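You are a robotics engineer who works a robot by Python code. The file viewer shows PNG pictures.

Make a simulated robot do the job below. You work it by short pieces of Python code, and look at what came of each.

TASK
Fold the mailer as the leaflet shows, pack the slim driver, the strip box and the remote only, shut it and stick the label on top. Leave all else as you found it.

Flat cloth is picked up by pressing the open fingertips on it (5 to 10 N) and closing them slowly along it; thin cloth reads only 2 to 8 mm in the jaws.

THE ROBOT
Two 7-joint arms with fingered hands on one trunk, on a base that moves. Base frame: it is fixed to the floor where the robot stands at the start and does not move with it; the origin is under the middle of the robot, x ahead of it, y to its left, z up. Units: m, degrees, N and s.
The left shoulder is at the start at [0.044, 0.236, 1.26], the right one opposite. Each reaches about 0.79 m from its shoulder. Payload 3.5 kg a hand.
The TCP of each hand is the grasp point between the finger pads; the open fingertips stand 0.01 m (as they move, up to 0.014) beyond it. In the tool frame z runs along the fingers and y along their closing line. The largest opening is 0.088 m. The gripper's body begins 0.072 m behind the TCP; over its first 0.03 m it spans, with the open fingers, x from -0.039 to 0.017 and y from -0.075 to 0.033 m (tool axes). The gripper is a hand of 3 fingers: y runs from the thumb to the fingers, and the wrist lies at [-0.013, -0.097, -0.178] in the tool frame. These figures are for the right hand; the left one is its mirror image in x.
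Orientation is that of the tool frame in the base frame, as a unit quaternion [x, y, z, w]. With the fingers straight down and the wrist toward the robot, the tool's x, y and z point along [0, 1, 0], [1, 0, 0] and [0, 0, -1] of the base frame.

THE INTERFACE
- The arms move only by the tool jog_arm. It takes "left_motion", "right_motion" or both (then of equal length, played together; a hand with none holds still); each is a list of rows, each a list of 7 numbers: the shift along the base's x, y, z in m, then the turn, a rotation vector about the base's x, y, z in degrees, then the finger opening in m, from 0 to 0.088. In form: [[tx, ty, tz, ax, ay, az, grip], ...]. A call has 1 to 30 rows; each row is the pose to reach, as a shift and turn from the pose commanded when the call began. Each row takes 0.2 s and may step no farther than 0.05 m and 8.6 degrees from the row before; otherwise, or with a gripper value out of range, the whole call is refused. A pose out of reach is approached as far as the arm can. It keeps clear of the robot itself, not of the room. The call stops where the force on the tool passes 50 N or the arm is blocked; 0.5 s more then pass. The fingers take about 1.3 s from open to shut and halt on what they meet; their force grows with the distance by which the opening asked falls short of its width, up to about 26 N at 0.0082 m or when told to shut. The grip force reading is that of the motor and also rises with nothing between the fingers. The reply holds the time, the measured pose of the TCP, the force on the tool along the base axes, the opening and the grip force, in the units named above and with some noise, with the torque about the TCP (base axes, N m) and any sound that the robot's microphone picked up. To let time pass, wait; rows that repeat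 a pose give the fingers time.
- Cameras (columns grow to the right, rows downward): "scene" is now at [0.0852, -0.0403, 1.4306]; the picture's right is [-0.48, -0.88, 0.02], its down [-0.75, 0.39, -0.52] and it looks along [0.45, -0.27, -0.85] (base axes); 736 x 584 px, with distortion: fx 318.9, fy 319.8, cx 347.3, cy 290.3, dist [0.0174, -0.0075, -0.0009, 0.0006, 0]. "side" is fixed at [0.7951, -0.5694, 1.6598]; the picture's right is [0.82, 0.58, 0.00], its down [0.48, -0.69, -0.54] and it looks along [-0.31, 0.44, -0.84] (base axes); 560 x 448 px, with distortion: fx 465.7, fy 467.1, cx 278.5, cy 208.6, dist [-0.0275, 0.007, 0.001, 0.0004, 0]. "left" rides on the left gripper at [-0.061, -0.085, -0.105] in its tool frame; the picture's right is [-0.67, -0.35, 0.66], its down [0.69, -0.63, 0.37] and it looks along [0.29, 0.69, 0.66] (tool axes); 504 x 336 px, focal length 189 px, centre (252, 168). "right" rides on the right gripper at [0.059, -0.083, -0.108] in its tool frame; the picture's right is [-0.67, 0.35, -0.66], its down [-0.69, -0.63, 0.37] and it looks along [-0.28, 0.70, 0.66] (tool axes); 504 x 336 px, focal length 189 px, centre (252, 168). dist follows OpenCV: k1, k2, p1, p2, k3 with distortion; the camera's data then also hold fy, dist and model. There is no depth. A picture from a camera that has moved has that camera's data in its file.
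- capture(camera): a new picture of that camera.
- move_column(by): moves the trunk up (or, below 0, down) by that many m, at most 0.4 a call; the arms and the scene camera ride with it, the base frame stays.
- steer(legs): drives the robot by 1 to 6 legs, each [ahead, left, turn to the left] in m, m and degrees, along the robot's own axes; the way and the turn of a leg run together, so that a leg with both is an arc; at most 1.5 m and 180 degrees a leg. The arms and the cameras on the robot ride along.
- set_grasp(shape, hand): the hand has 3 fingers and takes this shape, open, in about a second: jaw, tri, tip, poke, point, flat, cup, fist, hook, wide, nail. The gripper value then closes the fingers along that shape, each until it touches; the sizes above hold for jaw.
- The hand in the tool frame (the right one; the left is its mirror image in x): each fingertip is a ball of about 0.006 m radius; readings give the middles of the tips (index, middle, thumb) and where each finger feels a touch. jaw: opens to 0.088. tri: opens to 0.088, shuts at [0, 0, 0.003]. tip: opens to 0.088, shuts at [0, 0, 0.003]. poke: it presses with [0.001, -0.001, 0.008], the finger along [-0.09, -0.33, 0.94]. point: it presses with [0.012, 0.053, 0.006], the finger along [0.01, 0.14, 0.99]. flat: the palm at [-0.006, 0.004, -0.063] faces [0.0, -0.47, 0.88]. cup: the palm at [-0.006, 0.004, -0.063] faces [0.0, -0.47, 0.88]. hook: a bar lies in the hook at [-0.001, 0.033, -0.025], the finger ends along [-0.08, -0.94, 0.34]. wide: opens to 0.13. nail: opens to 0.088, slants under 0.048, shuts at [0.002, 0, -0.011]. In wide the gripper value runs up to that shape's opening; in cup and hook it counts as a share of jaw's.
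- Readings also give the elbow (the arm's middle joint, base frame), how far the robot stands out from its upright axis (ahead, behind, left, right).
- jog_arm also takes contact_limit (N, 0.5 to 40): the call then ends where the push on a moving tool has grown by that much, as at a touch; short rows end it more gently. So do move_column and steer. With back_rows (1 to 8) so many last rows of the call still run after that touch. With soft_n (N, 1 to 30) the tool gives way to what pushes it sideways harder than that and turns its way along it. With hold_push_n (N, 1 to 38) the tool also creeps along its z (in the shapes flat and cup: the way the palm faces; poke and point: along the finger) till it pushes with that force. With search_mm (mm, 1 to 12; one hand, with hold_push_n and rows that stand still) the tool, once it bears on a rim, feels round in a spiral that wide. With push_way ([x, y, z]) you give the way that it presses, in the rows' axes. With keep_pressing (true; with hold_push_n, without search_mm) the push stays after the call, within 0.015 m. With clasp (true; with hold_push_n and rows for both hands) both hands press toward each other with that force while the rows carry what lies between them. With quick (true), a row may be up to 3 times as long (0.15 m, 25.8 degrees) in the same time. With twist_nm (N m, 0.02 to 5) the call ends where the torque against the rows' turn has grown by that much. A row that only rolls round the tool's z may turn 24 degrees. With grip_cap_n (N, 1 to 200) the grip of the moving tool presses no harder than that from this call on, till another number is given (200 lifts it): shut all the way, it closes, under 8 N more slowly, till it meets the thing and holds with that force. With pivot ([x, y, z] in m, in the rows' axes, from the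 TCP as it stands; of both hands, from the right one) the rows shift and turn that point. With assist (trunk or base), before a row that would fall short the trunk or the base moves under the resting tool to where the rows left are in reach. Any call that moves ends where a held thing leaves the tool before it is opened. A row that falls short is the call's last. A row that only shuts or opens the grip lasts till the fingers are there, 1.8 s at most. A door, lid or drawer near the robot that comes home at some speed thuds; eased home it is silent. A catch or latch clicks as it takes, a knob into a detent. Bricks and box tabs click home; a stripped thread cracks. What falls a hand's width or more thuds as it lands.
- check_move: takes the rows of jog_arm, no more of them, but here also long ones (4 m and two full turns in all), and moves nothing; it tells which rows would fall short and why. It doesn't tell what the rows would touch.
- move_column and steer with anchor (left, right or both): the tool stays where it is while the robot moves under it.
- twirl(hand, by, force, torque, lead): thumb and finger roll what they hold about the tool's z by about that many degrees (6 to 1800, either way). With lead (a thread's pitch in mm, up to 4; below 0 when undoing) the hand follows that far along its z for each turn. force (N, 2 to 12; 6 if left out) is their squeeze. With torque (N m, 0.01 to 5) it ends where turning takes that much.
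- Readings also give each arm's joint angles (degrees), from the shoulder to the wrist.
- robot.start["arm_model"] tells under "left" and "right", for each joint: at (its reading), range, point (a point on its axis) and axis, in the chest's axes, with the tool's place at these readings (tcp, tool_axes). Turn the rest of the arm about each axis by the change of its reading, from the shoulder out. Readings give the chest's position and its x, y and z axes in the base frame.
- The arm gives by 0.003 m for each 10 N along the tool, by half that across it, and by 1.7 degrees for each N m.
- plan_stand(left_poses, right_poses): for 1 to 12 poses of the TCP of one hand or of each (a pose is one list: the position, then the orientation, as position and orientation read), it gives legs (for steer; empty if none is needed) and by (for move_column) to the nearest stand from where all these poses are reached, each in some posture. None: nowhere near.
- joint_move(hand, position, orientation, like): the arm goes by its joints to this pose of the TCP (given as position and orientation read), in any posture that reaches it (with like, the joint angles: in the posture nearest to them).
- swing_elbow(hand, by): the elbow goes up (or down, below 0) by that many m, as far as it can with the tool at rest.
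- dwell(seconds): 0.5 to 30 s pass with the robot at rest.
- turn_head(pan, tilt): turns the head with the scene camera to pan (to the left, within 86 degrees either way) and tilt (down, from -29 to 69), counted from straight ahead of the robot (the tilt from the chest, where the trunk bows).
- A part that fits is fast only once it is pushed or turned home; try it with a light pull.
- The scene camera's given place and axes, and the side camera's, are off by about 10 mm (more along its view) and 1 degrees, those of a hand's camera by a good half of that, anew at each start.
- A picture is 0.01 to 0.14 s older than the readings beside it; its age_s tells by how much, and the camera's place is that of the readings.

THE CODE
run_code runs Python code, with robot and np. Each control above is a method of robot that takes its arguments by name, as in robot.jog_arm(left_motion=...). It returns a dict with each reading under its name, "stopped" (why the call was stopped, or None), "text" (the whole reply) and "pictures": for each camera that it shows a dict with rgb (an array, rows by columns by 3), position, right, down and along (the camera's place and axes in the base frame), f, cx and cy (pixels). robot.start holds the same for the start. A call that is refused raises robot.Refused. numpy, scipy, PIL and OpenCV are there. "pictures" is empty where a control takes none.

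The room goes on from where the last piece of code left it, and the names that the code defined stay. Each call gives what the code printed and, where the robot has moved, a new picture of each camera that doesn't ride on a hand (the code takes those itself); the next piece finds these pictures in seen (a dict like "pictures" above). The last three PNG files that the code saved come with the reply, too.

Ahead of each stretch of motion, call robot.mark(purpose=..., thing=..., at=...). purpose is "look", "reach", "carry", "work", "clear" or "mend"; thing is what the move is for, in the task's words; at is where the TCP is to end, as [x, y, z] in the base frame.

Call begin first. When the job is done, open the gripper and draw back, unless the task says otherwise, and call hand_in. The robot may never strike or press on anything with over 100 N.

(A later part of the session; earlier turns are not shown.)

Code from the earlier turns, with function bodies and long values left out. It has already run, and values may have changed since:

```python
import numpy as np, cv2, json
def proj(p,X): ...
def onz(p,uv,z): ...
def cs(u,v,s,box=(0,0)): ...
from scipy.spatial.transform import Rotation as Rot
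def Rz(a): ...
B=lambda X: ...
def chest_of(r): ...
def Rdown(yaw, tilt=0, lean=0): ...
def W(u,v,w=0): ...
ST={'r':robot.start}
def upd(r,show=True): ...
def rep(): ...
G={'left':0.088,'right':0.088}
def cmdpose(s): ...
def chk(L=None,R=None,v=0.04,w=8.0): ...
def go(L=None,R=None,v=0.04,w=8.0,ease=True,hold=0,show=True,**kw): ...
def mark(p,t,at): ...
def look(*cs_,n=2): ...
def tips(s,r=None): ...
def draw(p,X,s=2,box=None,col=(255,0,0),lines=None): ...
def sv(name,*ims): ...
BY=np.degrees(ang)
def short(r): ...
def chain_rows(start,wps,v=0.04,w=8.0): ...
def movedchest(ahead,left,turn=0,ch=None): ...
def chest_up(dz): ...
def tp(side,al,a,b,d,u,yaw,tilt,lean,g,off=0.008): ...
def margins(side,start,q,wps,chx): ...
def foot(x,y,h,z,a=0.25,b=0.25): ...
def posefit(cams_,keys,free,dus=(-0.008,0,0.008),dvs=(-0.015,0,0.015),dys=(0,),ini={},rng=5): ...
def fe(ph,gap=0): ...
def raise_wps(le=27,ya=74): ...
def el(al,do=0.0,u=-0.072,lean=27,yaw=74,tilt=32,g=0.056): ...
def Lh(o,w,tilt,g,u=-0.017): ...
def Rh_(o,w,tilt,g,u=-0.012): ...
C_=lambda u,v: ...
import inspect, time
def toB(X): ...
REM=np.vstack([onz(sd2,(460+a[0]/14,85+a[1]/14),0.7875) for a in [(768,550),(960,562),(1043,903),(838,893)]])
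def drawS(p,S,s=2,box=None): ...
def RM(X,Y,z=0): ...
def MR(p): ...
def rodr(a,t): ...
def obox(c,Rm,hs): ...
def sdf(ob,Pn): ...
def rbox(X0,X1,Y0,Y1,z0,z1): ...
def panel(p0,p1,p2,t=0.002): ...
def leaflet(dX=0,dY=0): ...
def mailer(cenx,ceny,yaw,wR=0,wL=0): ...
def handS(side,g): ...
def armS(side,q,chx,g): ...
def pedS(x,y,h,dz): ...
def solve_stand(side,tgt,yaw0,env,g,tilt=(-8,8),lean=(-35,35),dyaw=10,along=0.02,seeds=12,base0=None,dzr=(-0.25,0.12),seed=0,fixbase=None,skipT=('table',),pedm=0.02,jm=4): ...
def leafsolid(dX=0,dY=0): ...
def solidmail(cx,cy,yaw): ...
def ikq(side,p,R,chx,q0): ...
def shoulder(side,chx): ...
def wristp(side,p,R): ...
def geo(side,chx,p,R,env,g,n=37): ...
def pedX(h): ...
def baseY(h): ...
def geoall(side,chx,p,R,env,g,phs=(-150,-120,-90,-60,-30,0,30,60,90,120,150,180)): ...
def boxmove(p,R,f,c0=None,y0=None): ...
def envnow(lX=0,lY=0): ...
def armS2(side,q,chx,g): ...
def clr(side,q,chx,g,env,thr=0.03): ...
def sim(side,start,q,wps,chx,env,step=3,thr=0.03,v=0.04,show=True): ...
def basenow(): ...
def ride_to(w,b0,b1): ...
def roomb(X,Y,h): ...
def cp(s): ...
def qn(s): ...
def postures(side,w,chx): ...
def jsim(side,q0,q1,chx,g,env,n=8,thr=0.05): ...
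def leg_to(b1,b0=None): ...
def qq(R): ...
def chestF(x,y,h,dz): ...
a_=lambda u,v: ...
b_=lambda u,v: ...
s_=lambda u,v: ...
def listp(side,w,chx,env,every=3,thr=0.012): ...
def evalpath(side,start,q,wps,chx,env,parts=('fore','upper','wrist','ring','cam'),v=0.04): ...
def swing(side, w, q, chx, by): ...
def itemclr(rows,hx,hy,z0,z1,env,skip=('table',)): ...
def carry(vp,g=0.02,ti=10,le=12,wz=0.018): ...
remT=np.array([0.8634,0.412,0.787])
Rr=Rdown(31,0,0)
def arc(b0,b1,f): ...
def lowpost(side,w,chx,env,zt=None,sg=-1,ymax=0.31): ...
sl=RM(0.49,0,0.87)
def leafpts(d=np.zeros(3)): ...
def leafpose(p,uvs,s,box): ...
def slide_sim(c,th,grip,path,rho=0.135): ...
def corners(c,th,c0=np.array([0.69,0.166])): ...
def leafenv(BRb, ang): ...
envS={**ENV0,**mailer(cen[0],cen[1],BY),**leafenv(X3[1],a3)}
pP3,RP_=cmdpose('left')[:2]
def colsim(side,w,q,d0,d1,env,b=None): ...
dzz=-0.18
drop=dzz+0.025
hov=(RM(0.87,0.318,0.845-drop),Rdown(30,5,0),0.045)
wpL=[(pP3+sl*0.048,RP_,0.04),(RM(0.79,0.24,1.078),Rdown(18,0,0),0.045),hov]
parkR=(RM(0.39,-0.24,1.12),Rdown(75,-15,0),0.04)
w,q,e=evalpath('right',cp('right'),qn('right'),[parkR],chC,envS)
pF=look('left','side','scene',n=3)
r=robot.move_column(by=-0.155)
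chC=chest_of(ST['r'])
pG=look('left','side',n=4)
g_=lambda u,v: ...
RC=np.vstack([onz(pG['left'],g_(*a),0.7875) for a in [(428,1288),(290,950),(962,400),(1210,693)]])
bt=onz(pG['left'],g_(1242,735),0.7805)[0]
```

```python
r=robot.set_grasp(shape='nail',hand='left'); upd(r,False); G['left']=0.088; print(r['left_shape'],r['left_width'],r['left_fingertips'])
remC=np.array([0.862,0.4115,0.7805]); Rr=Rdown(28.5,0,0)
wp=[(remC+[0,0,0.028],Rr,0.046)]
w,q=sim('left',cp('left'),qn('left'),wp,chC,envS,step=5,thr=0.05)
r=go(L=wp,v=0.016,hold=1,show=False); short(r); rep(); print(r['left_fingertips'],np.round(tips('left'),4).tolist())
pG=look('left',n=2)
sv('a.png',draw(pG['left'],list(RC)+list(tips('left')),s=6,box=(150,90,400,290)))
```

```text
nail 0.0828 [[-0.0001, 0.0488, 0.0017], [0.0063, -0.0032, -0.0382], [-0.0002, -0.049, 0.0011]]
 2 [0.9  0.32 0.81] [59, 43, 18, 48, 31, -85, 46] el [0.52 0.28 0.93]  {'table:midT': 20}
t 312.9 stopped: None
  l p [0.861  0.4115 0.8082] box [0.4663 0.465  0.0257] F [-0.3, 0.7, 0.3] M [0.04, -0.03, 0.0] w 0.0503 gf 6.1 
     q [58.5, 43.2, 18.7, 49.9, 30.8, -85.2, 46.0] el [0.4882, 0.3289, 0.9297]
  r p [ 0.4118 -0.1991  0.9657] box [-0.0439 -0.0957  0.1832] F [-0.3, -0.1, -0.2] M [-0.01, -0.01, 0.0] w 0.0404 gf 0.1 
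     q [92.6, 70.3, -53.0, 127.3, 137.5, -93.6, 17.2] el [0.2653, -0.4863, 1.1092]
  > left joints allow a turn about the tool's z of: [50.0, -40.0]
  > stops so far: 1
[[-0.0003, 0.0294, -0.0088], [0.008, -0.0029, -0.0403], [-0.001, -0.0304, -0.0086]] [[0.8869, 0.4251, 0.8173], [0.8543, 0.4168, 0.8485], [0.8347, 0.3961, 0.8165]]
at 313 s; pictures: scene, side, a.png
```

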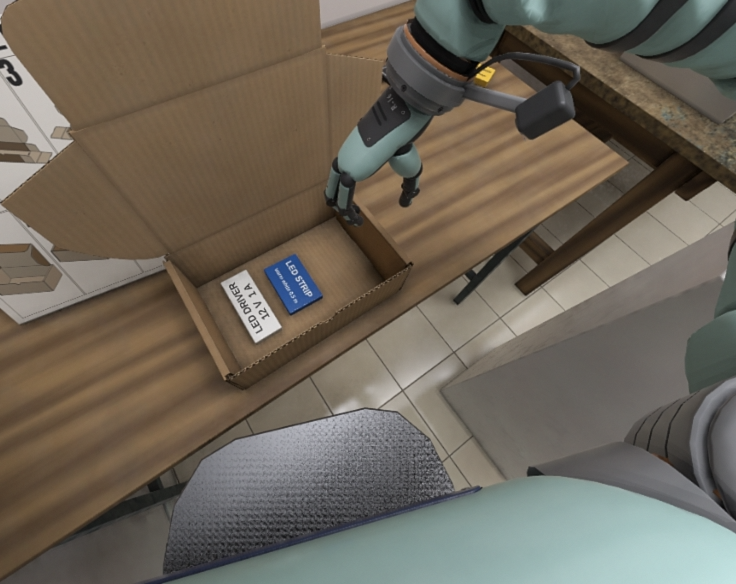

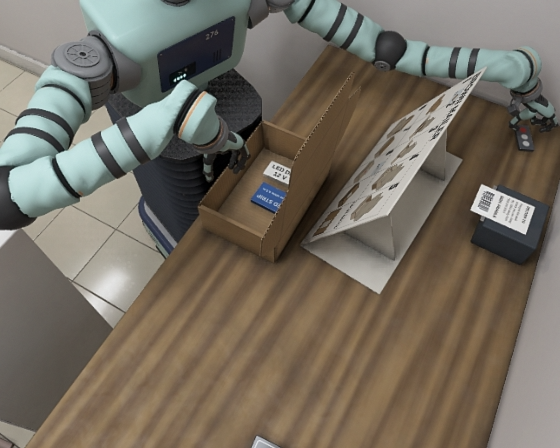

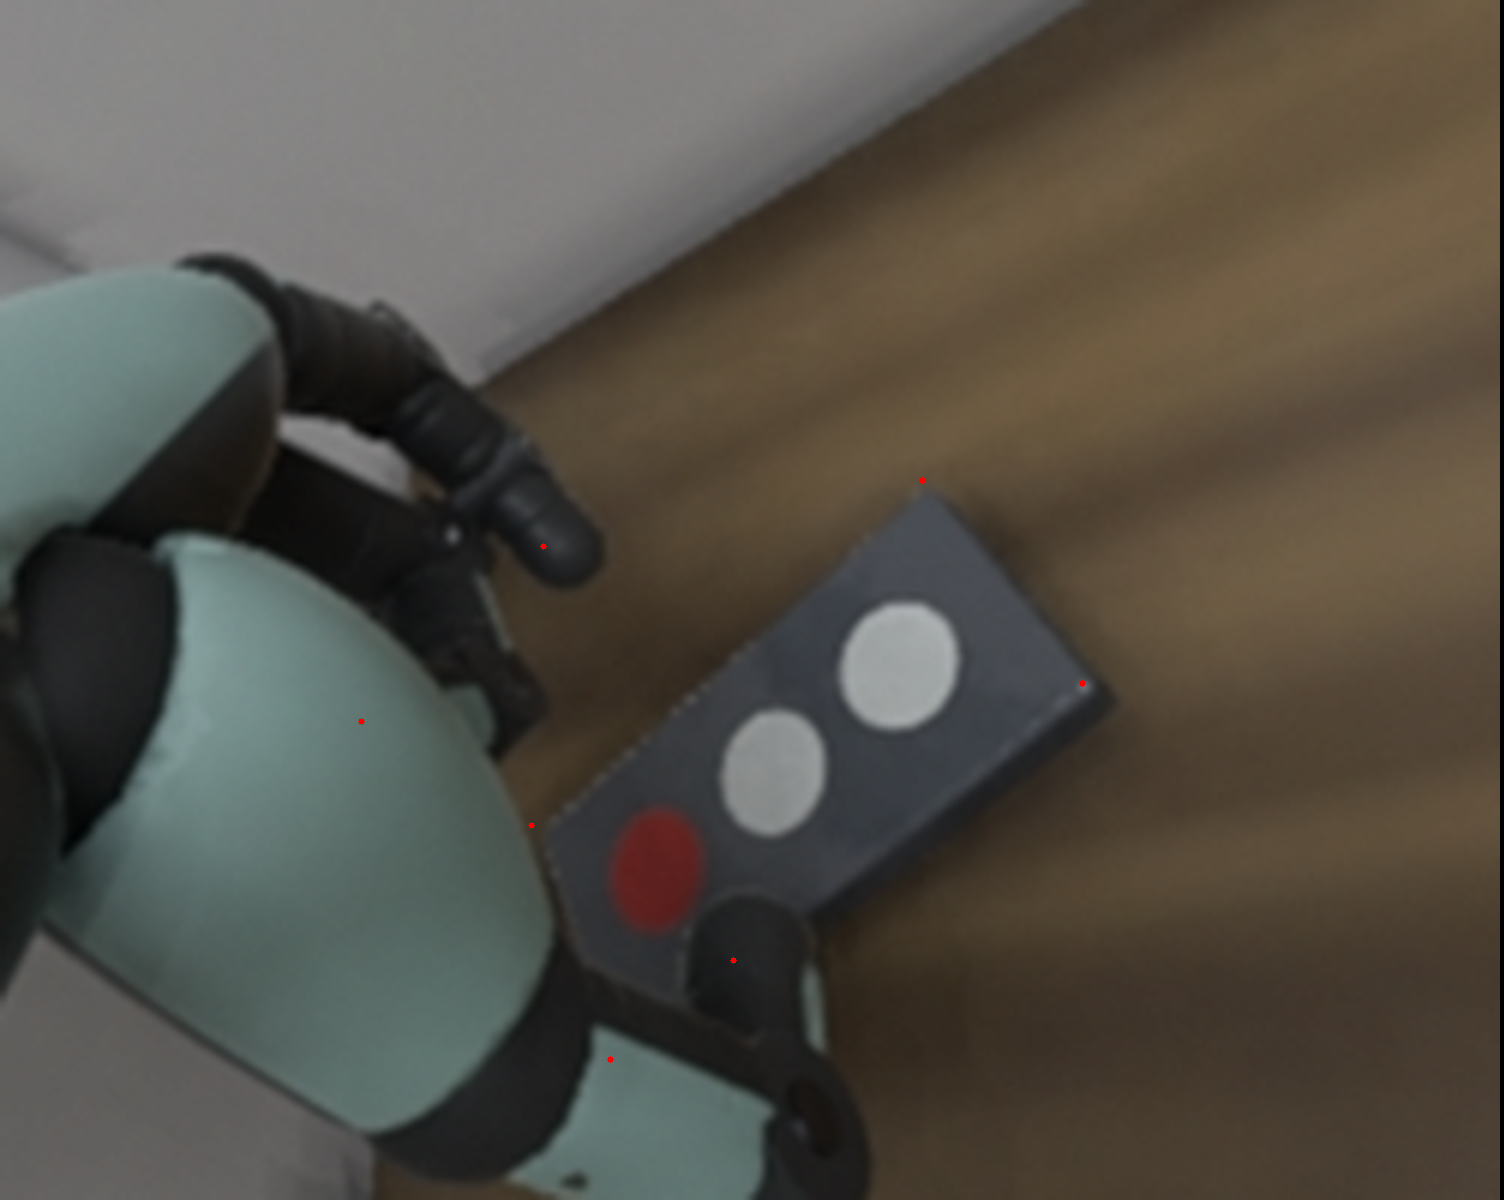

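```python
c_=cmdpose('left'); pg=c_[0]+np.array([0.0012,0.0005,-0.0255])
r=go(L=[(pg,Rr,0.046)],v=0.012,show=False); short(r); print(r['left_force'],np.round(tips('left'),4).tolist())
r=robot.jog_arm(left_motion=[[0,0,0,0,0,0,0.046]]*4,hold_push_n=3); upd(r,False); short(r); print(r['stopped'],r['left_force'],r.get('left_mean force'),np.round(tips('left'),4).tolist())
if tips('left')[0][2]<0.7885:
    r=robot.jog_arm(left_motion=[[0,0,0,0,0,0,0.0]]*2,hold_push_n=3,grip_cap_n=5); upd(r,False); G['left']=0.0; short(r); print(r['stopped'],r['left_width'],r['left_gripper_force'],r['left_force'],r.get('left_touch'),np.round(tips('left'),4).tolist())
    zTCPrem=r['left_position'][2]
    if r['left_width']>0.025:
        mark('carry','remote',W(0.012,-0.07,0.0))
        r=robot.jog_arm(left_motion=[[0,0,0.008*i,0,0,0,0.0] for i in range(1,5)]); upd(r,False); short(r); rep()
pG=look('left',n=2)
sv('a.png',draw(pG['left'],[],s=6,box=(150,90,400,290)))
```

```text
[0.1, -0.1, 0.6] [[0.8894, 0.4266, 0.7926], [0.8574, 0.418, 0.823], [0.8379, 0.3986, 0.7936]]
None [-0.6, 0.1, -0.6] [0.08, -0.34, 0.11] [[0.889, 0.4276, 0.7878], [0.857, 0.419, 0.8182], [0.8375, 0.3996, 0.7888]]
None 0.032 5.0 [-0.5, 0.1, 4.4] [[-0.0007, 0.0178, -0.0102], None, [-0.0009, -0.0166, -0.0108]] [[0.8813, 0.4203, 0.7875], [0.8572, 0.4161, 0.8233], [0.8428, 0.3999, 0.7876]]
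t 318.6 stopped: None
  l p [0.8634 0.4131 0.8069] box [0.4689 0.4663 0.0244] F [-0.3, -0.1, 0.6] M [0.01, 0.01, -0.03] w 0.0311 gf 4.9 
     q [59.4, 43.4, 18.7, 47.7, 30.7, -84.2, 45.1] el [0.4919, 0.3288, 0.936]
  r p [ 0.4118 -0.1991  0.9656] box [-0.0439 -0.0957  0.1831] F [-1.2, 0.8, -0.1] M [0.0, 0.0, 0.0] w 0.0404 gf 0.1 
     q [92.6, 70.3, -53.0, 127.3, 137.5, -93.5, 17.2] el [0.2605, -0.4882, 1.1082]
  > left_touch: [[-0.0007, 0.0165, -0.0114], -, [-0.0007, -0.0193, -0.0105]]
  > left joints allow a turn about the tool's z of: [40.0, -30.0]
  > stops so far: 1
at 319 s; pictures: scene, side, a.png
```

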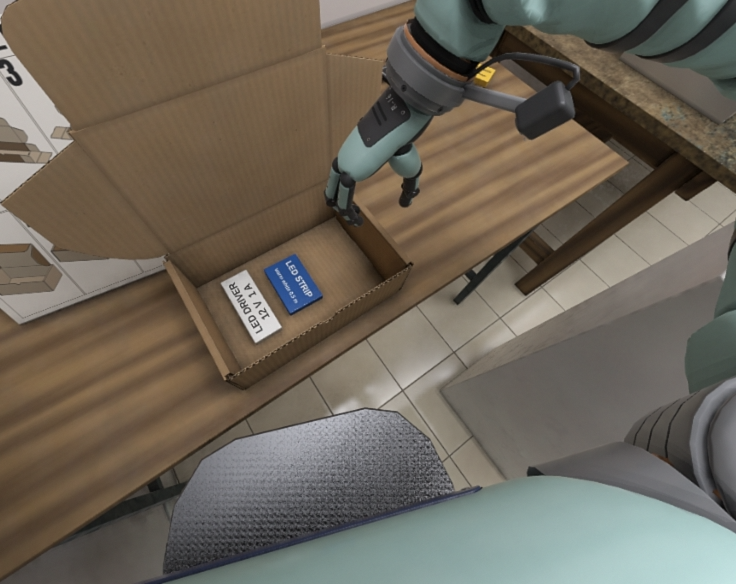

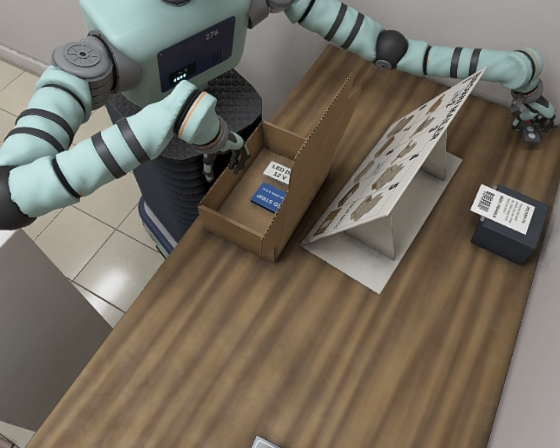

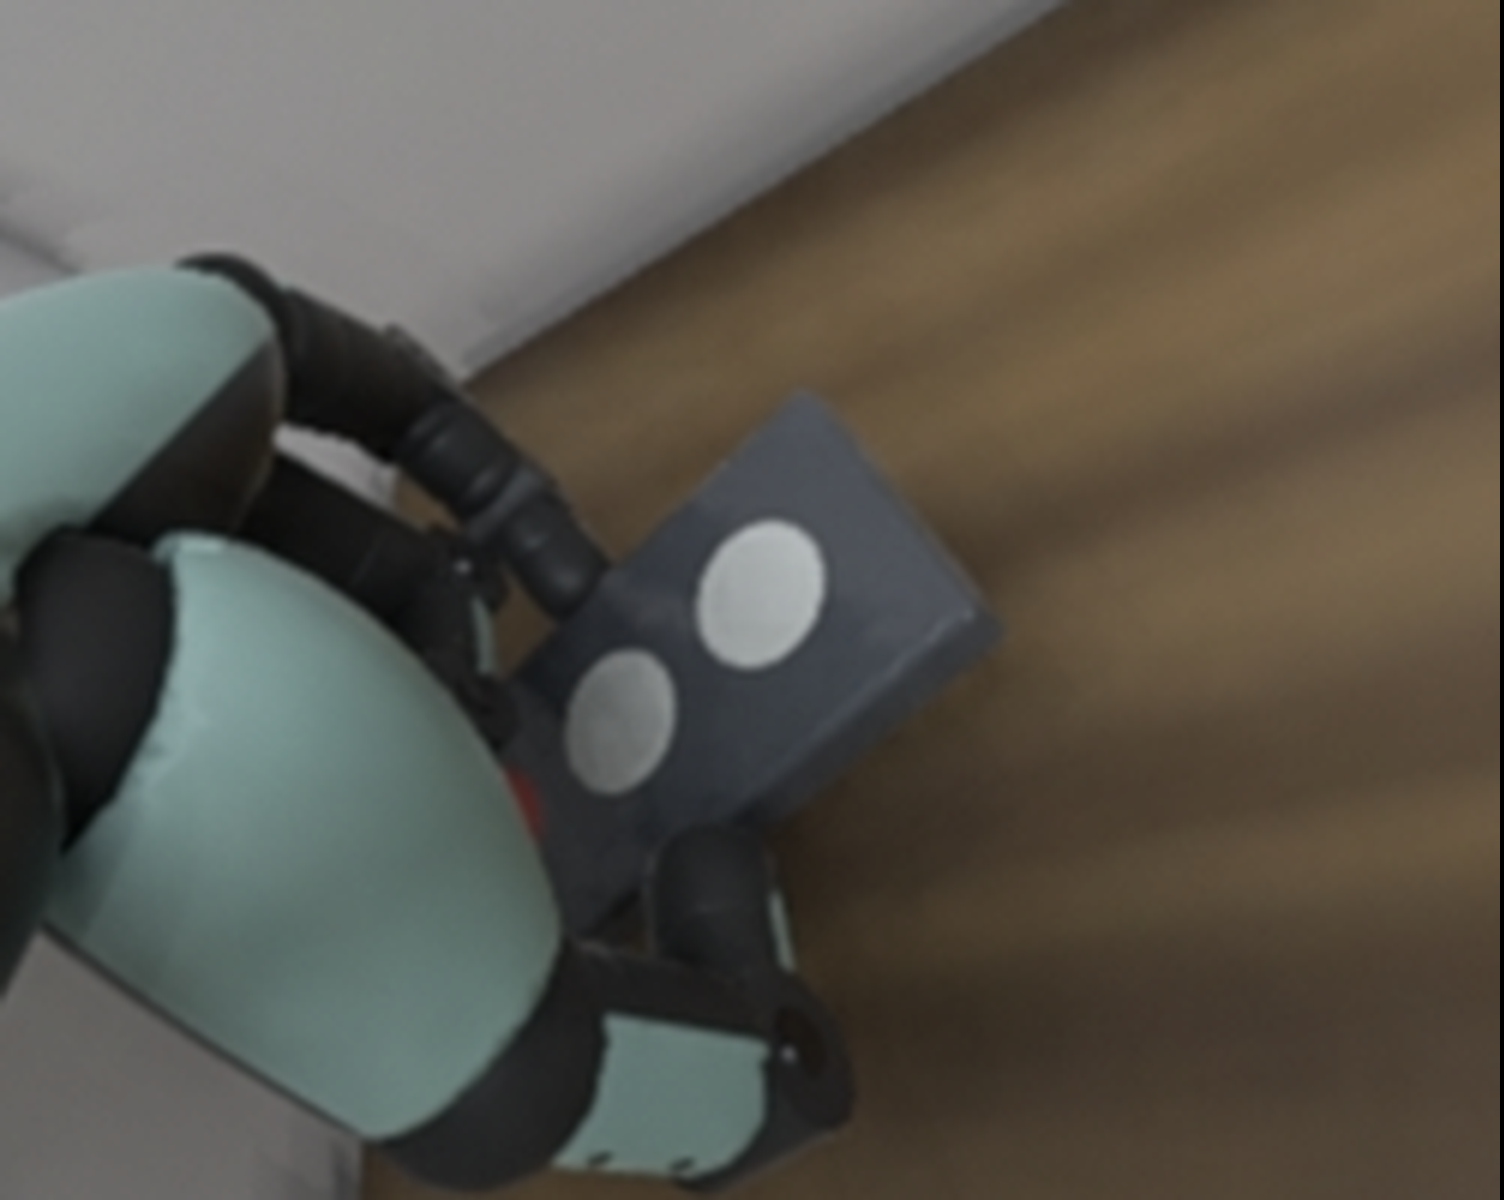

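```python
wl=(RM(0.855,0.315,0.835),Rdown(20,3,0),0.0)
w,q=sim('left',cp('left'),qn('left'),[wl],chC,envS,step=1,thr=0.05)
print(colsim('left',w,q,-.18,-.025,envS)[1:])
r=go(L=[wl],v=0.018,show=False); short(r); print(r['stopped'],r['left_width'],np.round(MR(r['left_elbow']),3))
if r['left_width']>0.025:
    r=robot.move_column(by=0.155); upd(r,False); short(r); rep(); print(r['trunk travel left (down, up)'])
chC=chest_of(ST['r'])
RpL=Rdown(BY-90,0,0); wz=zTCPrem-0.7805; print(wz)
def carryL(ti,le,vp=-0.07): return [(RM(0.66,0.29,0.96),Rdown(-5,ti,le),0.0),(RM(0.50,0.19,0.93),Rdown(-55,ti,le),0.0),(RM(0.44,0.06,0.915),Rdown(-80,ti,le),0.0),(W(0.0,0.09,0.118),Rdown(BY-90,ti*.7,le/2),0.0),(W(0.006,vp+0.01,0.07),RpL,0.0),(W(0.012,vp,wz+0.008),RpL,0.0)]
for ti in (0,10):
    for le in (-12,0,12):
        w,q,e=evalpath('left',cp('left'),qn('left'),carryL(ti,le),chC,envS); print(ti,le,e,np.round(q))
```

```text
0 [0.88 0.32 0.82] [53, 42, 22, 62, 35, -92, 45] el [0.5  0.29 0.91]  {'table:thT': 31}
 1 [0.86 0.32 0.84] [48, 40, 25, 73, 40, -98, 44] el [0.49 0.3  0.89]  {'table:thT': 45}
(array([ 50.0869,  39.5199,  16.7898,  51.3244,  32.7818, -82.2917,  37.7221]), (0.038, 'leaf:cam'), np.float64(0.00010667764785591606))
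None 0.0311 [0.486 0.296 0.887]
t 322.6 stopped: None
  l p [0.8179 0.4    0.9873] box [0.4222 0.458  0.2048] F [-0.2, 0.5, -0.2] M [-0.01, 0.02, -0.02] w 0.0309 gf 5.3 
     q [50.3, 35.6, 23.8, 52.6, 27.2, -83.2, 34.8] el [0.4374, 0.3268, 1.0943]
  r p [ 0.4132 -0.1981  1.1199] box [-0.0424 -0.0948  0.3374] F [0.0, 1.0, 0.7] M [0.03, -0.01, 0.03] w 0.0404 gf 0.0 
     q [85.2, 63.9, -61.5, 115.0, 135.2, -90.6, 5.9] el [0.2213, -0.4611, 1.28]
  > left_touch: [[-0.0008, 0.0163, -0.0105], -, [-0.0011, -0.019, -0.0112]]
  > stops so far: 1
[-0.301, 0.154]
-0.0042999999999999705
0 -12 {'jm': 7, 'miss': 0.0, 'clr': (5, 'wallL:wrist'), 'dq': 14, 'ez': (0.93, 1.05)} [ 25. -14. -18.  73.  43. -81. -21.]
0 0 {'jm': 8, 'miss': 0.0, 'clr': (25, 'lid:wrist'), 'dq': 15, 'ez': (0.92, 1.05)} [ 26. -13. -19.  73.  44. -81. -19.]
0 12 {'jm': 5, 'miss': 0.0, 'clr': (25, 'lid:wrist'), 'dq': 15, 'ez': (0.92, 1.05)} [ 26. -10. -22.  73.  45. -80. -17.]
10 -12 {'jm': 10, 'miss': 0.0, 'clr': (0, 'wallL:wrist'), 'dq': 16, 'ez': (0.93, 1.05)} [ 26. -11. -21.  73.  45. -80. -18.]
10 0 {'jm': 12, 'miss': 0.0, 'clr': (1, 'wallL:upper'), 'dq': 17, 'ez': (0.93, 1.05)} [ 27.  -9. -24.  74.  47. -79. -16.]
10 12 {'jm': 6, 'miss': 0.0, 'clr': (-20, 'wallL:upper'), 'dq': 17, 'ez': (0.93, 1.05)} [ 29.  -6. -28.  74.  49. -77. -13.]
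at 323 s; pictures: scene, side
```

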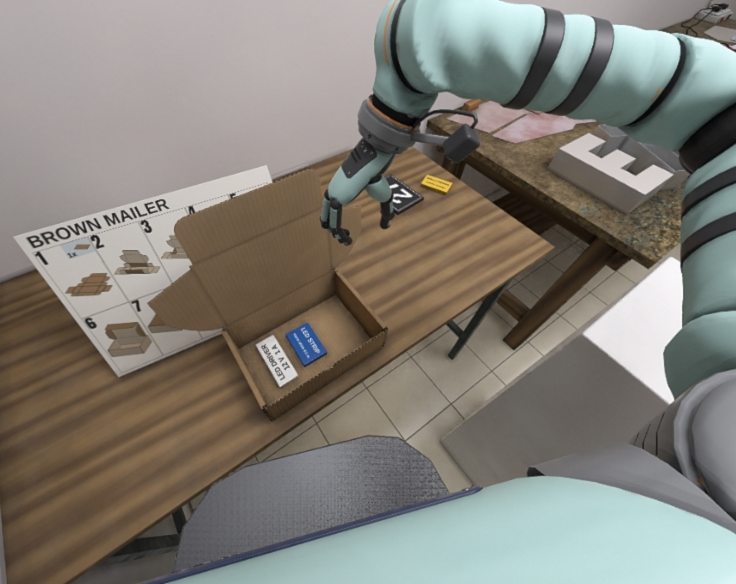

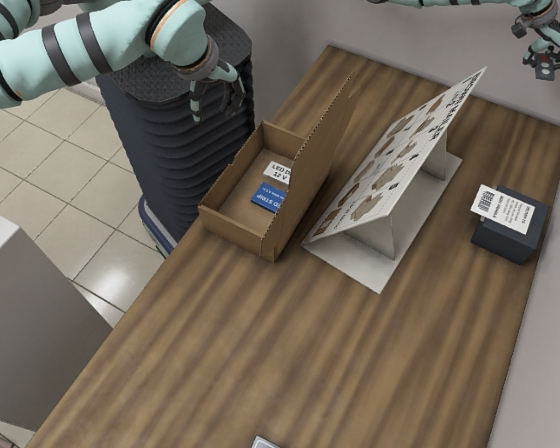

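```python
wp=[(RM(0.66,0.275,0.96),Rdown(-5,0,0),0.0),(RM(0.50,0.17,0.93),Rdown(-55,0,0),0.0),(RM(0.44,0.05,0.91),Rdown(-78,0,0),0.0),(W(0.0,0.09,0.112),RpL,0.0),(W(0.006,-0.058,0.07),RpL,0.0),(W(0.012,-0.07,wz+0.008),RpL,0.0)]
w,q=sim('left',cp('left'),qn('left'),[(a,b,0.035) for a,b,c in wp],chC,envS,step=2,thr=0.05)
print(itemclr(chain_rows(cp('left'),wp),0.04,0.018,-0.014,-0.004,envS))
chk(L=wp)
```

```text
1 [0.78 0.3  0.98] [36, 28, 30, 81, 39, -101, 32] el [0.42 0.29 1.02]  {}
 3 [0.7  0.28 0.97] [26, 21, 33, 101, 52, -114, 30] el [0.37 0.28 0.98]  {}
 5 [0.64 0.26 0.96] [18, 17, 34, 114, 65, -123, 27] el [0.32 0.28 0.95]  {}
 7 [0.58 0.23 0.95] [12, 14, 31, 122, 78, -129, 22] el [0.29 0.28 0.94]  {}
 9 [0.53 0.19 0.94] [6, 13, 27, 128, 89, -132, 17] el [0.26 0.29 0.93]  {}
11 [0.49 0.15 0.93] [3, 11, 19, 132, 94, -135, 13] el [0.24 0.28 0.93]  {}
13 [0.45 0.08 0.91] [3, 5, 7, 132, 91, -137, 10] el [0.23 0.25 0.92]  {'wL:palm': 43}
15 [0.44 0.   0.9 ] [7, -3, -3, 126, 81, -135, 5] el [0.23 0.2  0.92]  {'sL:idxT': 23}
17 [ 0.43 -0.08  0.89] [11, -9, -10, 115, 66, -125, -3] el [0.23 0.16 0.93]  {'wL2:wrist': 49, 'sL:thT': 28}
19 [ 0.44 -0.15  0.87] [18, -13, -15, 100, 53, -109, -8] el [0.25 0.12 0.95]  {'lid:wrist': 39, 'wL:wrist': 49, 'wL2:wrist': 46}
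21 [ 0.44 -0.21  0.83] [24, -14, -18, 82, 45, -91, -14] el [0.27 0.1  0.96]  {'table:idxT': 36, 'lid:wrist': 32, 'sR:mid': 19, 'sL:fore': 48}
22 [ 0.44 -0.21  0.79] [25, -13, -19, 73, 43, -81, -20] el [0.28 0.1  0.96]  {'table:idxT': -3, 'lid:wrist': 26, 'sR:mid': 12, 'sL:fore': 34, 'fr:cam': 29}
['wallL61', 'wallL70', 'leaf64', 'leaf54', 'leaf48', 'leaf54', 'leaf70', 'leaf79', 'leaf83', 'leaf94', 'wL95', 'wL82', 'wL53', 'wL37', 'wL247', 'sL35', 'sL29', 'sL42', 'fr49', 'lid48', 'lid45', 'lid40', 'lid34']
check 24 rows: every row is in reach
left fingertips at the last pose, as now bent (base frame): [[0.466, -0.188, 0.799], [0.471, -0.164, 0.836], [0.461, -0.145, 0.799]]
at 323 s; pictures: scene, side
```

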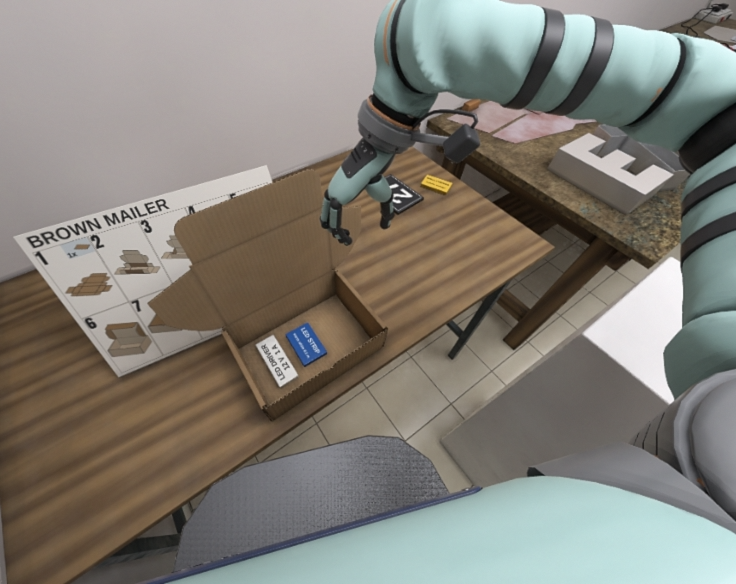

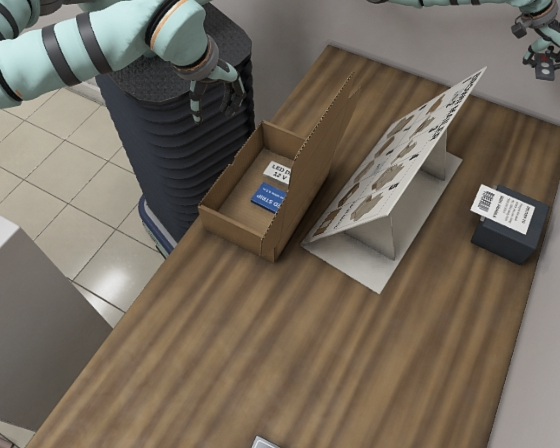

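```python
def pedenv(b,dz):
    Rh=Rz(b[2]); top=0.982+dz; c=np.array([b[0],b[1],top/2])
    return {'ped1':obox(c,Rh,[.188,.085,top/2]),'ped2':obox(c,Rh,[.11,.162,top/2]),'ped3':obox(c,Rh,[.164,.137,top/2])}
envP={**envS,**pedenv(basenow(),-0.025)}
rs=np.random.RandomState(0); out=[]
base_wp=[(RM(0.66,0.275,0.96),-5),(RM(0.51,0.17,0.93),-55),(RM(0.45,0.05,0.91),-78),(W(0.005,0.09,0.112),BY-90),(W(0.008,-0.02,0.09),BY-90)]
t0=time.time()
while time.time()-t0<50:
    if len(out)>25:
        out.sort(key=lambda a:-a[0]); x=out[rs.randint(4)][1]+rs.randn(5,3)*7*(rs.rand(5,3)<0.4)
    else: x=rs.randn(5,3)*15
    x=np.clip(x,-35,35)
    wp=[(p_,Rdown(ya+x[i,2],x[i,0],x[i,1]),0.0) for i,(p_,ya) in enumerate(base_wp)]+[(W(0.011,-0.066,0.05),RpL,0.0),(W(0.012,-0.07,wz+0.008),RpL,0.0)]
    w,q,e=evalpath('left',cp('left'),qn('left'),wp,chC,envP)
    out.append((min(e['jm']*3,e['clr'][0],25)-e['miss']*3000-max(0,e['dq']-18)-np.abs(x).sum()*0.02,x,e,np.round(q)))
out.sort(key=lambda a:-a[0]); print(len(out))
for a in out[:3]: print(round(a[0],1),np.round(a[1]).tolist(),a[2],a[3])
```

```text
202
22.3 [[13.0, -10.0, 4.0], [7.0, -3.0, 18.0], [4.0, 4.0, -6.0], [-34.0, -4.0, -2.0], [-1.0, 16.0, 8.0]] {'jm': 9, 'miss': 0.0, 'clr': (25, 'lid:wrist'), 'dq': 18, 'ez': (0.93, 1.04)} [ 35.   4. -42.  74.  56. -69.  -4.]
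22.2 [[13.0, -10.0, 4.0], [5.0, -3.0, 18.0], [-1.0, -2.0, -6.0], [-34.0, -4.0, -2.0], [-1.0, 24.0, 12.0]] {'jm': 10, 'miss': 0.0, 'clr': (25, 'lid:wrist'), 'dq': 18, 'ez': (0.93, 1.04)} [ 39.   7. -48.  74.  59. -65.  -1.]
22.1 [[13.0, -10.0, 4.0], [7.0, -3.0, 18.0], [4.0, 4.0, -13.0], [-35.0, -4.0, -2.0], [3.0, 20.0, 8.0]] {'jm': 9, 'miss': 0.0, 'clr': (25, 'lid:wrist'), 'dq': 18, 'ez': (0.93, 1.04)} [ 37.   5. -45.  74.  57. -67.  -3.]
at 323 s; pictures: none, as the robot has not moved
```

```python
out=[]
for ti in (-12,-6,0,6,12):
  for le in (0,10,20):
    for ys in ((-5,-55,-78),(10,-25,-60),(-20,-70,-84)):
      for dX in (0,0.02):
        wp=[(RM(0.66,0.275,0.96),Rdown(ys[0],0,0),0.0),(RM(0.50+dX,0.17,0.93),Rdown(ys[1],ti/2,le/2),0.0),(RM(0.44+dX,0.05,0.91),Rdown(ys[2],ti,le),0.0),(W(0.0+dX/2,0.09,0.112),Rdown(BY-90,ti,le),0.0),(W(0.008,-0.058,0.07),Rdown(BY-90,ti/3,le/3),0.0),(W(0.012,-0.07,wz+0.008),RpL,0.0)]
        w,q,e=evalpath('left',cp('left'),qn('left'),wp,chC,envP)
        out.append((min(e['jm']*3,e['clr'][0],25)-e['miss']*3000-max(0,e['dq']-18),(ti,le,ys,dX),e,np.round(q),wp))
out.sort(key=lambda a:-a[0])
for a in out[:6]: print(a[:4])
```

```text
(-7.0, (-12, 20, (10, -25, -60), 0), {'jm': 3, 'miss': 0.0, 'clr': (-7, 'ped3:upper'), 'dq': 15, 'ez': (0.92, 1.05)}, array([ 29.,  -6., -28.,  74.,  49., -77., -13.]))
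(-8.0, (-12, 20, (10, -25, -60), 0.02), {'jm': 7, 'miss': 0.0, 'clr': (-8, 'ped3:upper'), 'dq': 15, 'ez': (0.92, 1.05)}, array([ 29.,  -6., -28.,  74.,  49., -77., -13.]))
(-11.0, (-12, 0, (-20, -70, -84), 0), {'jm': 15, 'miss': 0.0, 'clr': (-11, 'ped3:upper'), 'dq': 15, 'ez': (0.94, 1.05)}, array([ 28.,  -7., -27.,  74.,  48., -77., -14.]))
(-11.0, (-6, 20, (10, -25, -60), 0), {'jm': 2, 'miss': 0.0, 'clr': (-11, 'ped3:upper'), 'dq': 15, 'ez': (0.92, 1.05)}, array([ 28.,  -7., -27.,  74.,  48., -77., -14.]))
(-11.0, (-6, 20, (10, -25, -60), 0.02), {'jm': 5, 'miss': 0.0, 'clr': (-11, 'ped3:upper'), 'dq': 15, 'ez': (0.92, 1.05)}, array([ 28.,  -7., -27.,  74.,  48., -77., -14.]))
(-12.0, (-12, 0, (-20, -70, -84), 0.02), {'jm': 15, 'miss': 0.0, 'clr': (-12, 'ped3:upper'), 'dq': 15, 'ez': (0.94, 1.05)}, array([ 28.,  -7., -27.,  74.,  48., -77., -14.]))
at 323 s; pictures: none, as the robot has not moved
```

```python
wp1=[(RM(0.66,0.275,0.96),Rdown(-10,0,0),0.0),(RM(0.51,0.17,0.93),Rdown(-60,-2,0),0.0),(RM(0.45,0.05,0.912),Rdown(-80,-4,0),0.0),(W(0.005,0.105,0.118),Rdown(BY-90,-4,0),0.0)]
wp2=[(W(0.008,-0.058,0.075),RpL,0.0),(W(0.012,-0.07,wz+0.008),RpL,0.0)]
w,q,e=evalpath('left',cp('left'),qn('left'),wp1,chC,envP); print(e,np.round(q))
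for by_ in (0.02,0.04,0.06):
    qs=swing('left',w,q,chC,by_); o,pts=clr('left',qs,chC,.035,envP,0.06); w2,q2,e2=evalpath('left',w,qs,wp2,chC,envP); print(by_,np.round(qs),np.round(MR(pts[3]),2),o,e2,np.round(q2))
if e['clr'][0]>8:
    r=go(L=wp1,v=0.033,show=False); short(r); rep(); print(np.round(MR(r['left_elbow']),3))
```

```text
{'jm': 14, 'miss': 0.0, 'clr': (1, 'ped2:upper'), 'dq': 15, 'ez': (0.93, 1.05)} [  13.   -3.  -10.  120.   76. -135.    8.]
0.02 [  13.   -3.  -10.  120.   76. -135.    8.] [0.25 0.18 0.93] {'lid:ring': 57, 'wL:ring': 51, 'wL2:ring': 50, 'sL:thT': 23, 'ped2:upper': 1, 'ped3:fore': 22} {'jm': 10, 'miss': 0.0, 'clr': (-35, 'ped3:upper'), 'dq': 8, 'ez': (0.93, 0.96)} [ 26. -11. -21.  73.  45. -80. -18.]
0.04 [  13.   -3.  -10.  120.   76. -135.    8.] [0.25 0.18 0.93] {'lid:ring': 57, 'wL:ring': 51, 'wL2:ring': 50, 'sL:thT': 23, 'ped2:upper': 1, 'ped3:fore': 22} {'jm': 10, 'miss': 0.0, 'clr': (-35, 'ped3:upper'), 'dq': 8, 'ez': (0.93, 0.96)} [ 26. -11. -21.  73.  45. -80. -18.]
0.06 [  13.   -3.  -10.  120.   76. -135.    8.] [0.25 0.18 0.93] {'lid:ring': 57, 'wL:ring': 51, 'wL2:ring': 50, 'sL:thT': 23, 'ped2:upper': 1, 'ped3:fore': 22} {'jm': 10, 'miss': 0.0, 'clr': (-35, 'ped3:upper'), 'dq': 8, 'ez': (0.93, 0.96)} [ 26. -11. -21.  73.  45. -80. -18.]
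at 323 s; pictures: none, as the robot has not moved
```

```python
b=basenow(); tgt=np.array([b[0],b[1],0])+Rz(b[2])@np.array([0.15,0.12,0.93])
c_=cp('left'); Rt_=Rdown(b[2]-90,40,0)
rv=np.degrees(Rot.from_matrix(Rt_@c_[1].T).as_rotvec())
for t_ in (tgt+Rz(b[2])@np.array([0.2,0,0]),tgt+Rz(b[2])@np.array([0.0,0,-0.02])):
    print(robot.check_move(left_motion=[[float(x) for x in np.r_[t_-c_[0],rv,0.0]]])['text']); print()
```

```text
every row is in reach
left fingertips at the last pose, as now bent (base frame): [[0.436, 0.036, 0.954], [0.455, 0.074, 0.967], [0.445, 0.068, 0.926]]

every row is in reach
left fingertips at the last pose, as now bent (base frame): [[0.243, 0.089, 0.934], [0.262, 0.128, 0.947], [0.252, 0.122, 0.906]]
at 323 s; pictures: scene, side
```

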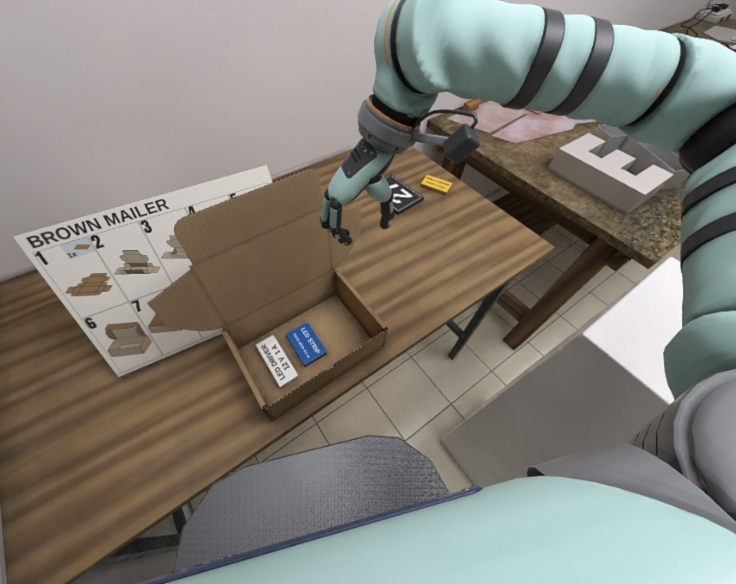

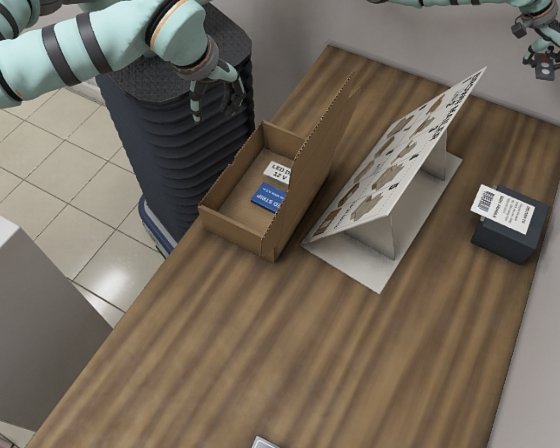

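```python
pH=look('scene','side',n=2)
bx,by,bh=basenow()
for z in (0.87,0.90,0.92,0.94,0.957):
    print(z,np.round(toB(np.vstack([onz(pH['scene'],a,z) for a in [(240,465),(365,436),(400,438)]]))[:,:2],3).tolist(), np.round(toB(np.vstack([onz(pH['side'],a,z) for a in [(251,45),(247,62)]]))[:,:2],3).tolist())
sv('a.png',draw(pH['side'],[],s=6,box=(60,0,300,200)))
```

```text
0.87 [[0.191, 0.115], [0.187, -0.079], [0.171, -0.132]] [[0.041, 0.215], [0.087, 0.166]]
0.9 [[0.185, 0.107], [0.182, -0.076], [0.167, -0.126]] [[0.072, 0.192], [0.116, 0.146]]
0.92 [[0.182, 0.102], [0.178, -0.074], [0.165, -0.122]] [[0.093, 0.177], [0.136, 0.132]]
0.94 [[0.178, 0.097], [0.175, -0.072], [0.162, -0.118]] [[0.114, 0.162], [0.155, 0.118]]
0.957 [[0.175, 0.093], [0.172, -0.07], [0.159, -0.115]] [[0.131, 0.149], [0.172, 0.106]]
at 323 s; pictures: a.png
```

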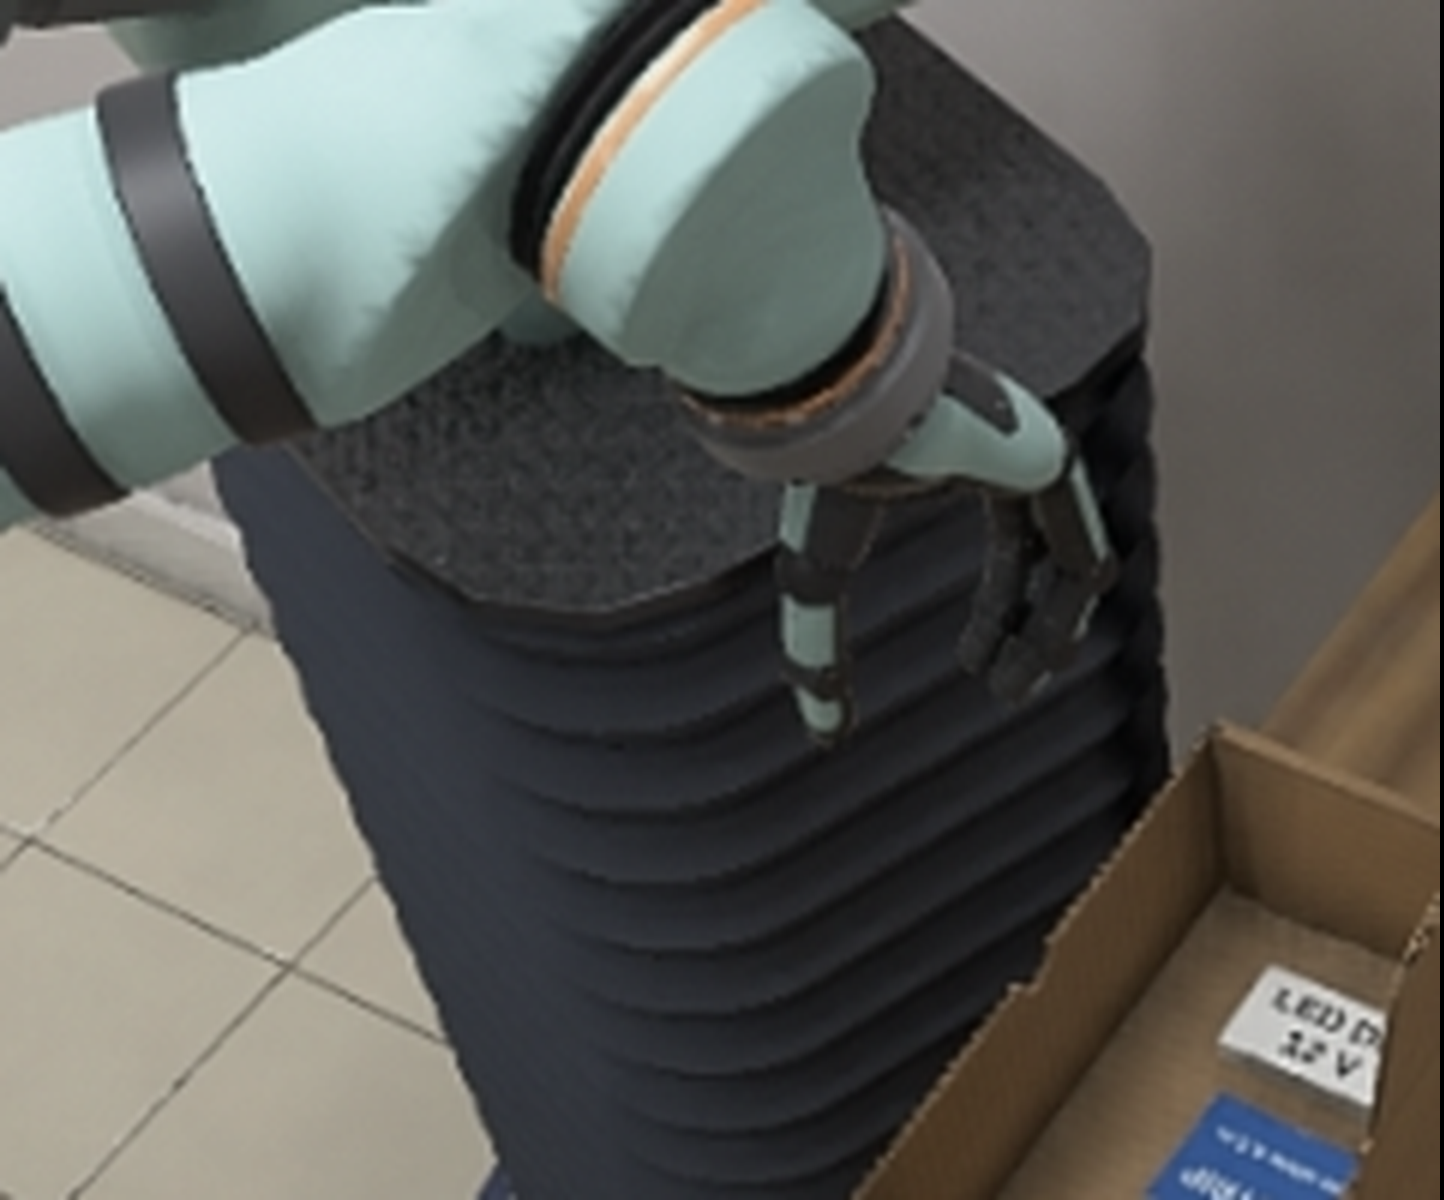

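```python
def mkwp(x):
    return [(RM(0.66,0.275,0.96),Rdown(-10+x[0],x[1],x[2]),0.0),(RM(0.48+x[9]/1000,0.12,0.925),Rdown(-62+x[3],x[4],x[5]),0.0),(W(0.005,0.085,0.118),Rdown(BY-90+x[6],x[7],x[8]),0.0),(W(0.009,-0.055,0.07),Rdown(BY-90,x[10],x[11]),0.0),(W(0.012,-0.07,wz+0.008),RpL,0.0)]
def turnsum(wp):
    Rs=[cp('left')[1]]+[w[1] for w in wp]; return sum(np.degrees(Rot.from_matrix(a@b.T).magnitude()) for a,b in zip(Rs[1:],Rs[:-1]))
rs=np.random.RandomState(2); out=[]; t0=time.time()
while time.time()-t0<100:
    if len(out)>20:
        out.sort(key=lambda a:-a[0]); x=out[rs.randint(3)][1]+rs.randn(12)*6*(rs.rand(12)<0.35)
    else: x=np.array([4,8,-5,5,3,0,0,-22,0,0,-8,5.])+rs.randn(12)*8
    x=np.clip(x,-35,35); x[9]=np.clip(x[9],-20,15)
    wp=mkwp(x); w,q,e=evalpath('left',cp('left'),qn('left'),wp,chC,envP)
    out.append((min(e['jm']*3,e['clr'][0],22)-e['miss']*3000-max(0,e['dq']-18)-turnsum(wp)*0.15,x,e,np.round(q),turnsum(wp)))
out.sort(key=lambda a:-a[0]); print(len(out))
for a in out[:2]: print(round(a[0],1),np.round(a[1]).tolist(),a[2:])
wp=mkwp(out[0][1]); w,q=sim('left',cp('left'),qn('left'),[(a,b,0.035) for a,b,c in wp],chC,envP,step=2,thr=0.04)
print(itemclr(chain_rows(cp('left'),wp),0.04,0.018,-0.014,-0.004,envS))
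```

```text
533
4.3 [0.0, 6.0, 4.0, 12.0, -16.0, 3.0, 30.0, -16.0, 6.0, -16.0, -5.0, -1.0] ({'jm': 9, 'miss': 0.0, 'clr': (22, 'ped3:upper'), 'dq': 16, 'ez': (0.93, 1.05)}, array([ 32.,   0., -37.,  74.,  54., -72.,  -8.]), np.float64(118.08054667386213))
4.1 [3.0, 8.0, 4.0, 12.0, -16.0, 3.0, 31.0, -13.0, 6.0, -16.0, -5.0, -1.0] ({'jm': 9, 'miss': 0.0, 'clr': (22, 'ped3:upper'), 'dq': 17, 'ez': (0.93, 1.05)}, array([ 32.,   0., -36.,  74.,  53., -72.,  -8.]), np.float64(119.01127064695068))
 1 [0.78 0.3  0.98] [34, 28, 28, 83, 39, -97, 30] el [0.41 0.29 1.02]  {}
 3 [0.7  0.28 0.97] [22, 23, 30, 103, 50, -106, 25] el [0.35 0.3  0.97]  {}
 5 [0.63 0.25 0.96] [14, 19, 28, 117, 61, -115, 23] el [0.31 0.3  0.95]  {}
 7 [0.57 0.21 0.94] [10, 17, 21, 126, 71, -129, 29] el [0.29 0.3  0.94]  {}
 9 [0.51 0.16 0.93] [8, 16, 11, 132, 82, -143, 39] el [0.27 0.29 0.94]  {}
11 [0.46 0.1  0.92] [8, 16, -4, 135, 89, -152, 50] el [0.27 0.29 0.94]  {'wL:mid': 29}
13 [0.45 0.03 0.91] [13, 8, -16, 129, 74, -148, 50] el [0.28 0.23 0.93]  {'lid:mid': 39, 'wL:mid': 35, 'wL2:mid': 35, 'sL:idxT': 30}
15 [ 0.44 -0.05  0.9 ] [20, 3, -27, 119, 61, -140, 50] el [0.29 0.19 0.94]  {'sL:thT': 30, 'ped2:upper': 25, 'ped3:fore': 28}
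17 [ 0.44 -0.12  0.88] [27, 5, -33, 106, 58, -117, 33] el [0.32 0.18 0.95]  {'ped2:upper': 38}
19 [ 0.44 -0.19  0.86] [34, 2, -35, 88, 59, -96, 11] el [0.34 0.14 0.97]  {'lid:wrist': 36, 'sR:mid': 35, 'ped3:upper': 34}
21 [ 0.44 -0.21  0.79] [32, 0, -37, 74, 54, -72, -8] el [0.33 0.14 0.97]  {'table:idxT': -3, 'lid:wrist': 26, 'sR:mid': 12, 'fr:cam': 29, 'ped2:upper': 36, 'ped3:upper': 23}
['wallL61', 'wallL70', 'leaf65', 'leaf53', 'leaf48', 'leaf54', 'leaf70', 'leaf79', 'wL82', 'wL68', 'wL71', 'wL56', 'wL33', 'wL235', 'sL34', 'sL39', 'lid43', 'lid42', 'lid41', 'lid41', 'lid38', 'lid34']
at 323 s; pictures: none, as the robot has not moved
```

```python
mark('carry','remote',W(0.012,-0.07,wz))
r=go(L=wp,v=0.033,show=False); short(r); print(r['stopped'],r['left_width'],r['left_joint angles'],np.round(MR(r['left_elbow']),3))
if not r['stopped'] and r['left_width']>0.025:
    r=go(L=[(W(0.012,-0.07,wz-0.002),RpL,0.0)],v=0.004,contact_limit=2.5,show=False); print(r['stopped']); rep(); print(np.round(B(tips('left')),4))
pC=look('left',n=1); sv('a.png',draw(pC['left'],[],s=3))
```

```text
None 0.0306 [40.9, 9.9, -52.3, 75.5, 60.6, -62.7, 2.3] [0.381 0.158 0.994]
stopped in row 4 (left hand): the force on the tool changed by as much as was asked; the commanded pose now lies on the row's line, as far along as the tool got
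t 330.4 stopped: stopped in row 4 (left hand): the force on the tool changed by as much as was asked; the commanded pose now lies on the row's line, as far along as the tool got
  l p [ 0.4648 -0.168   0.7847] box [ 0.0121 -0.0702  0.0022] F [0.2, 0.1, 1.0] M [0.06, -0.02, 0.04] w 0.0306 gf 5.0 
     q [40.7, 9.9, -52.4, 75.2, 60.5, -62.3, 1.9] el [0.3623, 0.1978, 0.9898]
  r p [ 0.4134 -0.1992  1.1192] box [-0.0423 -0.0959  0.3367] F [0.0, -0.4, -0.8] M [-0.01, 0.0, 0.03] w 0.0404 gf 0.0 
     q [85.4, 64.0, -61.5, 115.0, 135.4, -90.6, 6.0] el [0.2215, -0.4613, 1.2821]
  > left_touch: [[-0.0008, 0.017, -0.0106], -, [-0.0003, -0.0191, -0.0115]]
  > left joints allow a turn about the tool's z of: [60.0, -50.0]
  > stops so far: 1
  > stopped in row 4 (left hand): the force on the tool changed by as much as was asked; the commanded pose now lies on the row's line, as far along as the tool got
[[ 0.0108 -0.0909  0.0134]
 [ 0.0201 -0.0675  0.0499]
 [ 0.0114 -0.0467  0.0129]]
at 330 s; pictures: scene, side, a.png
```

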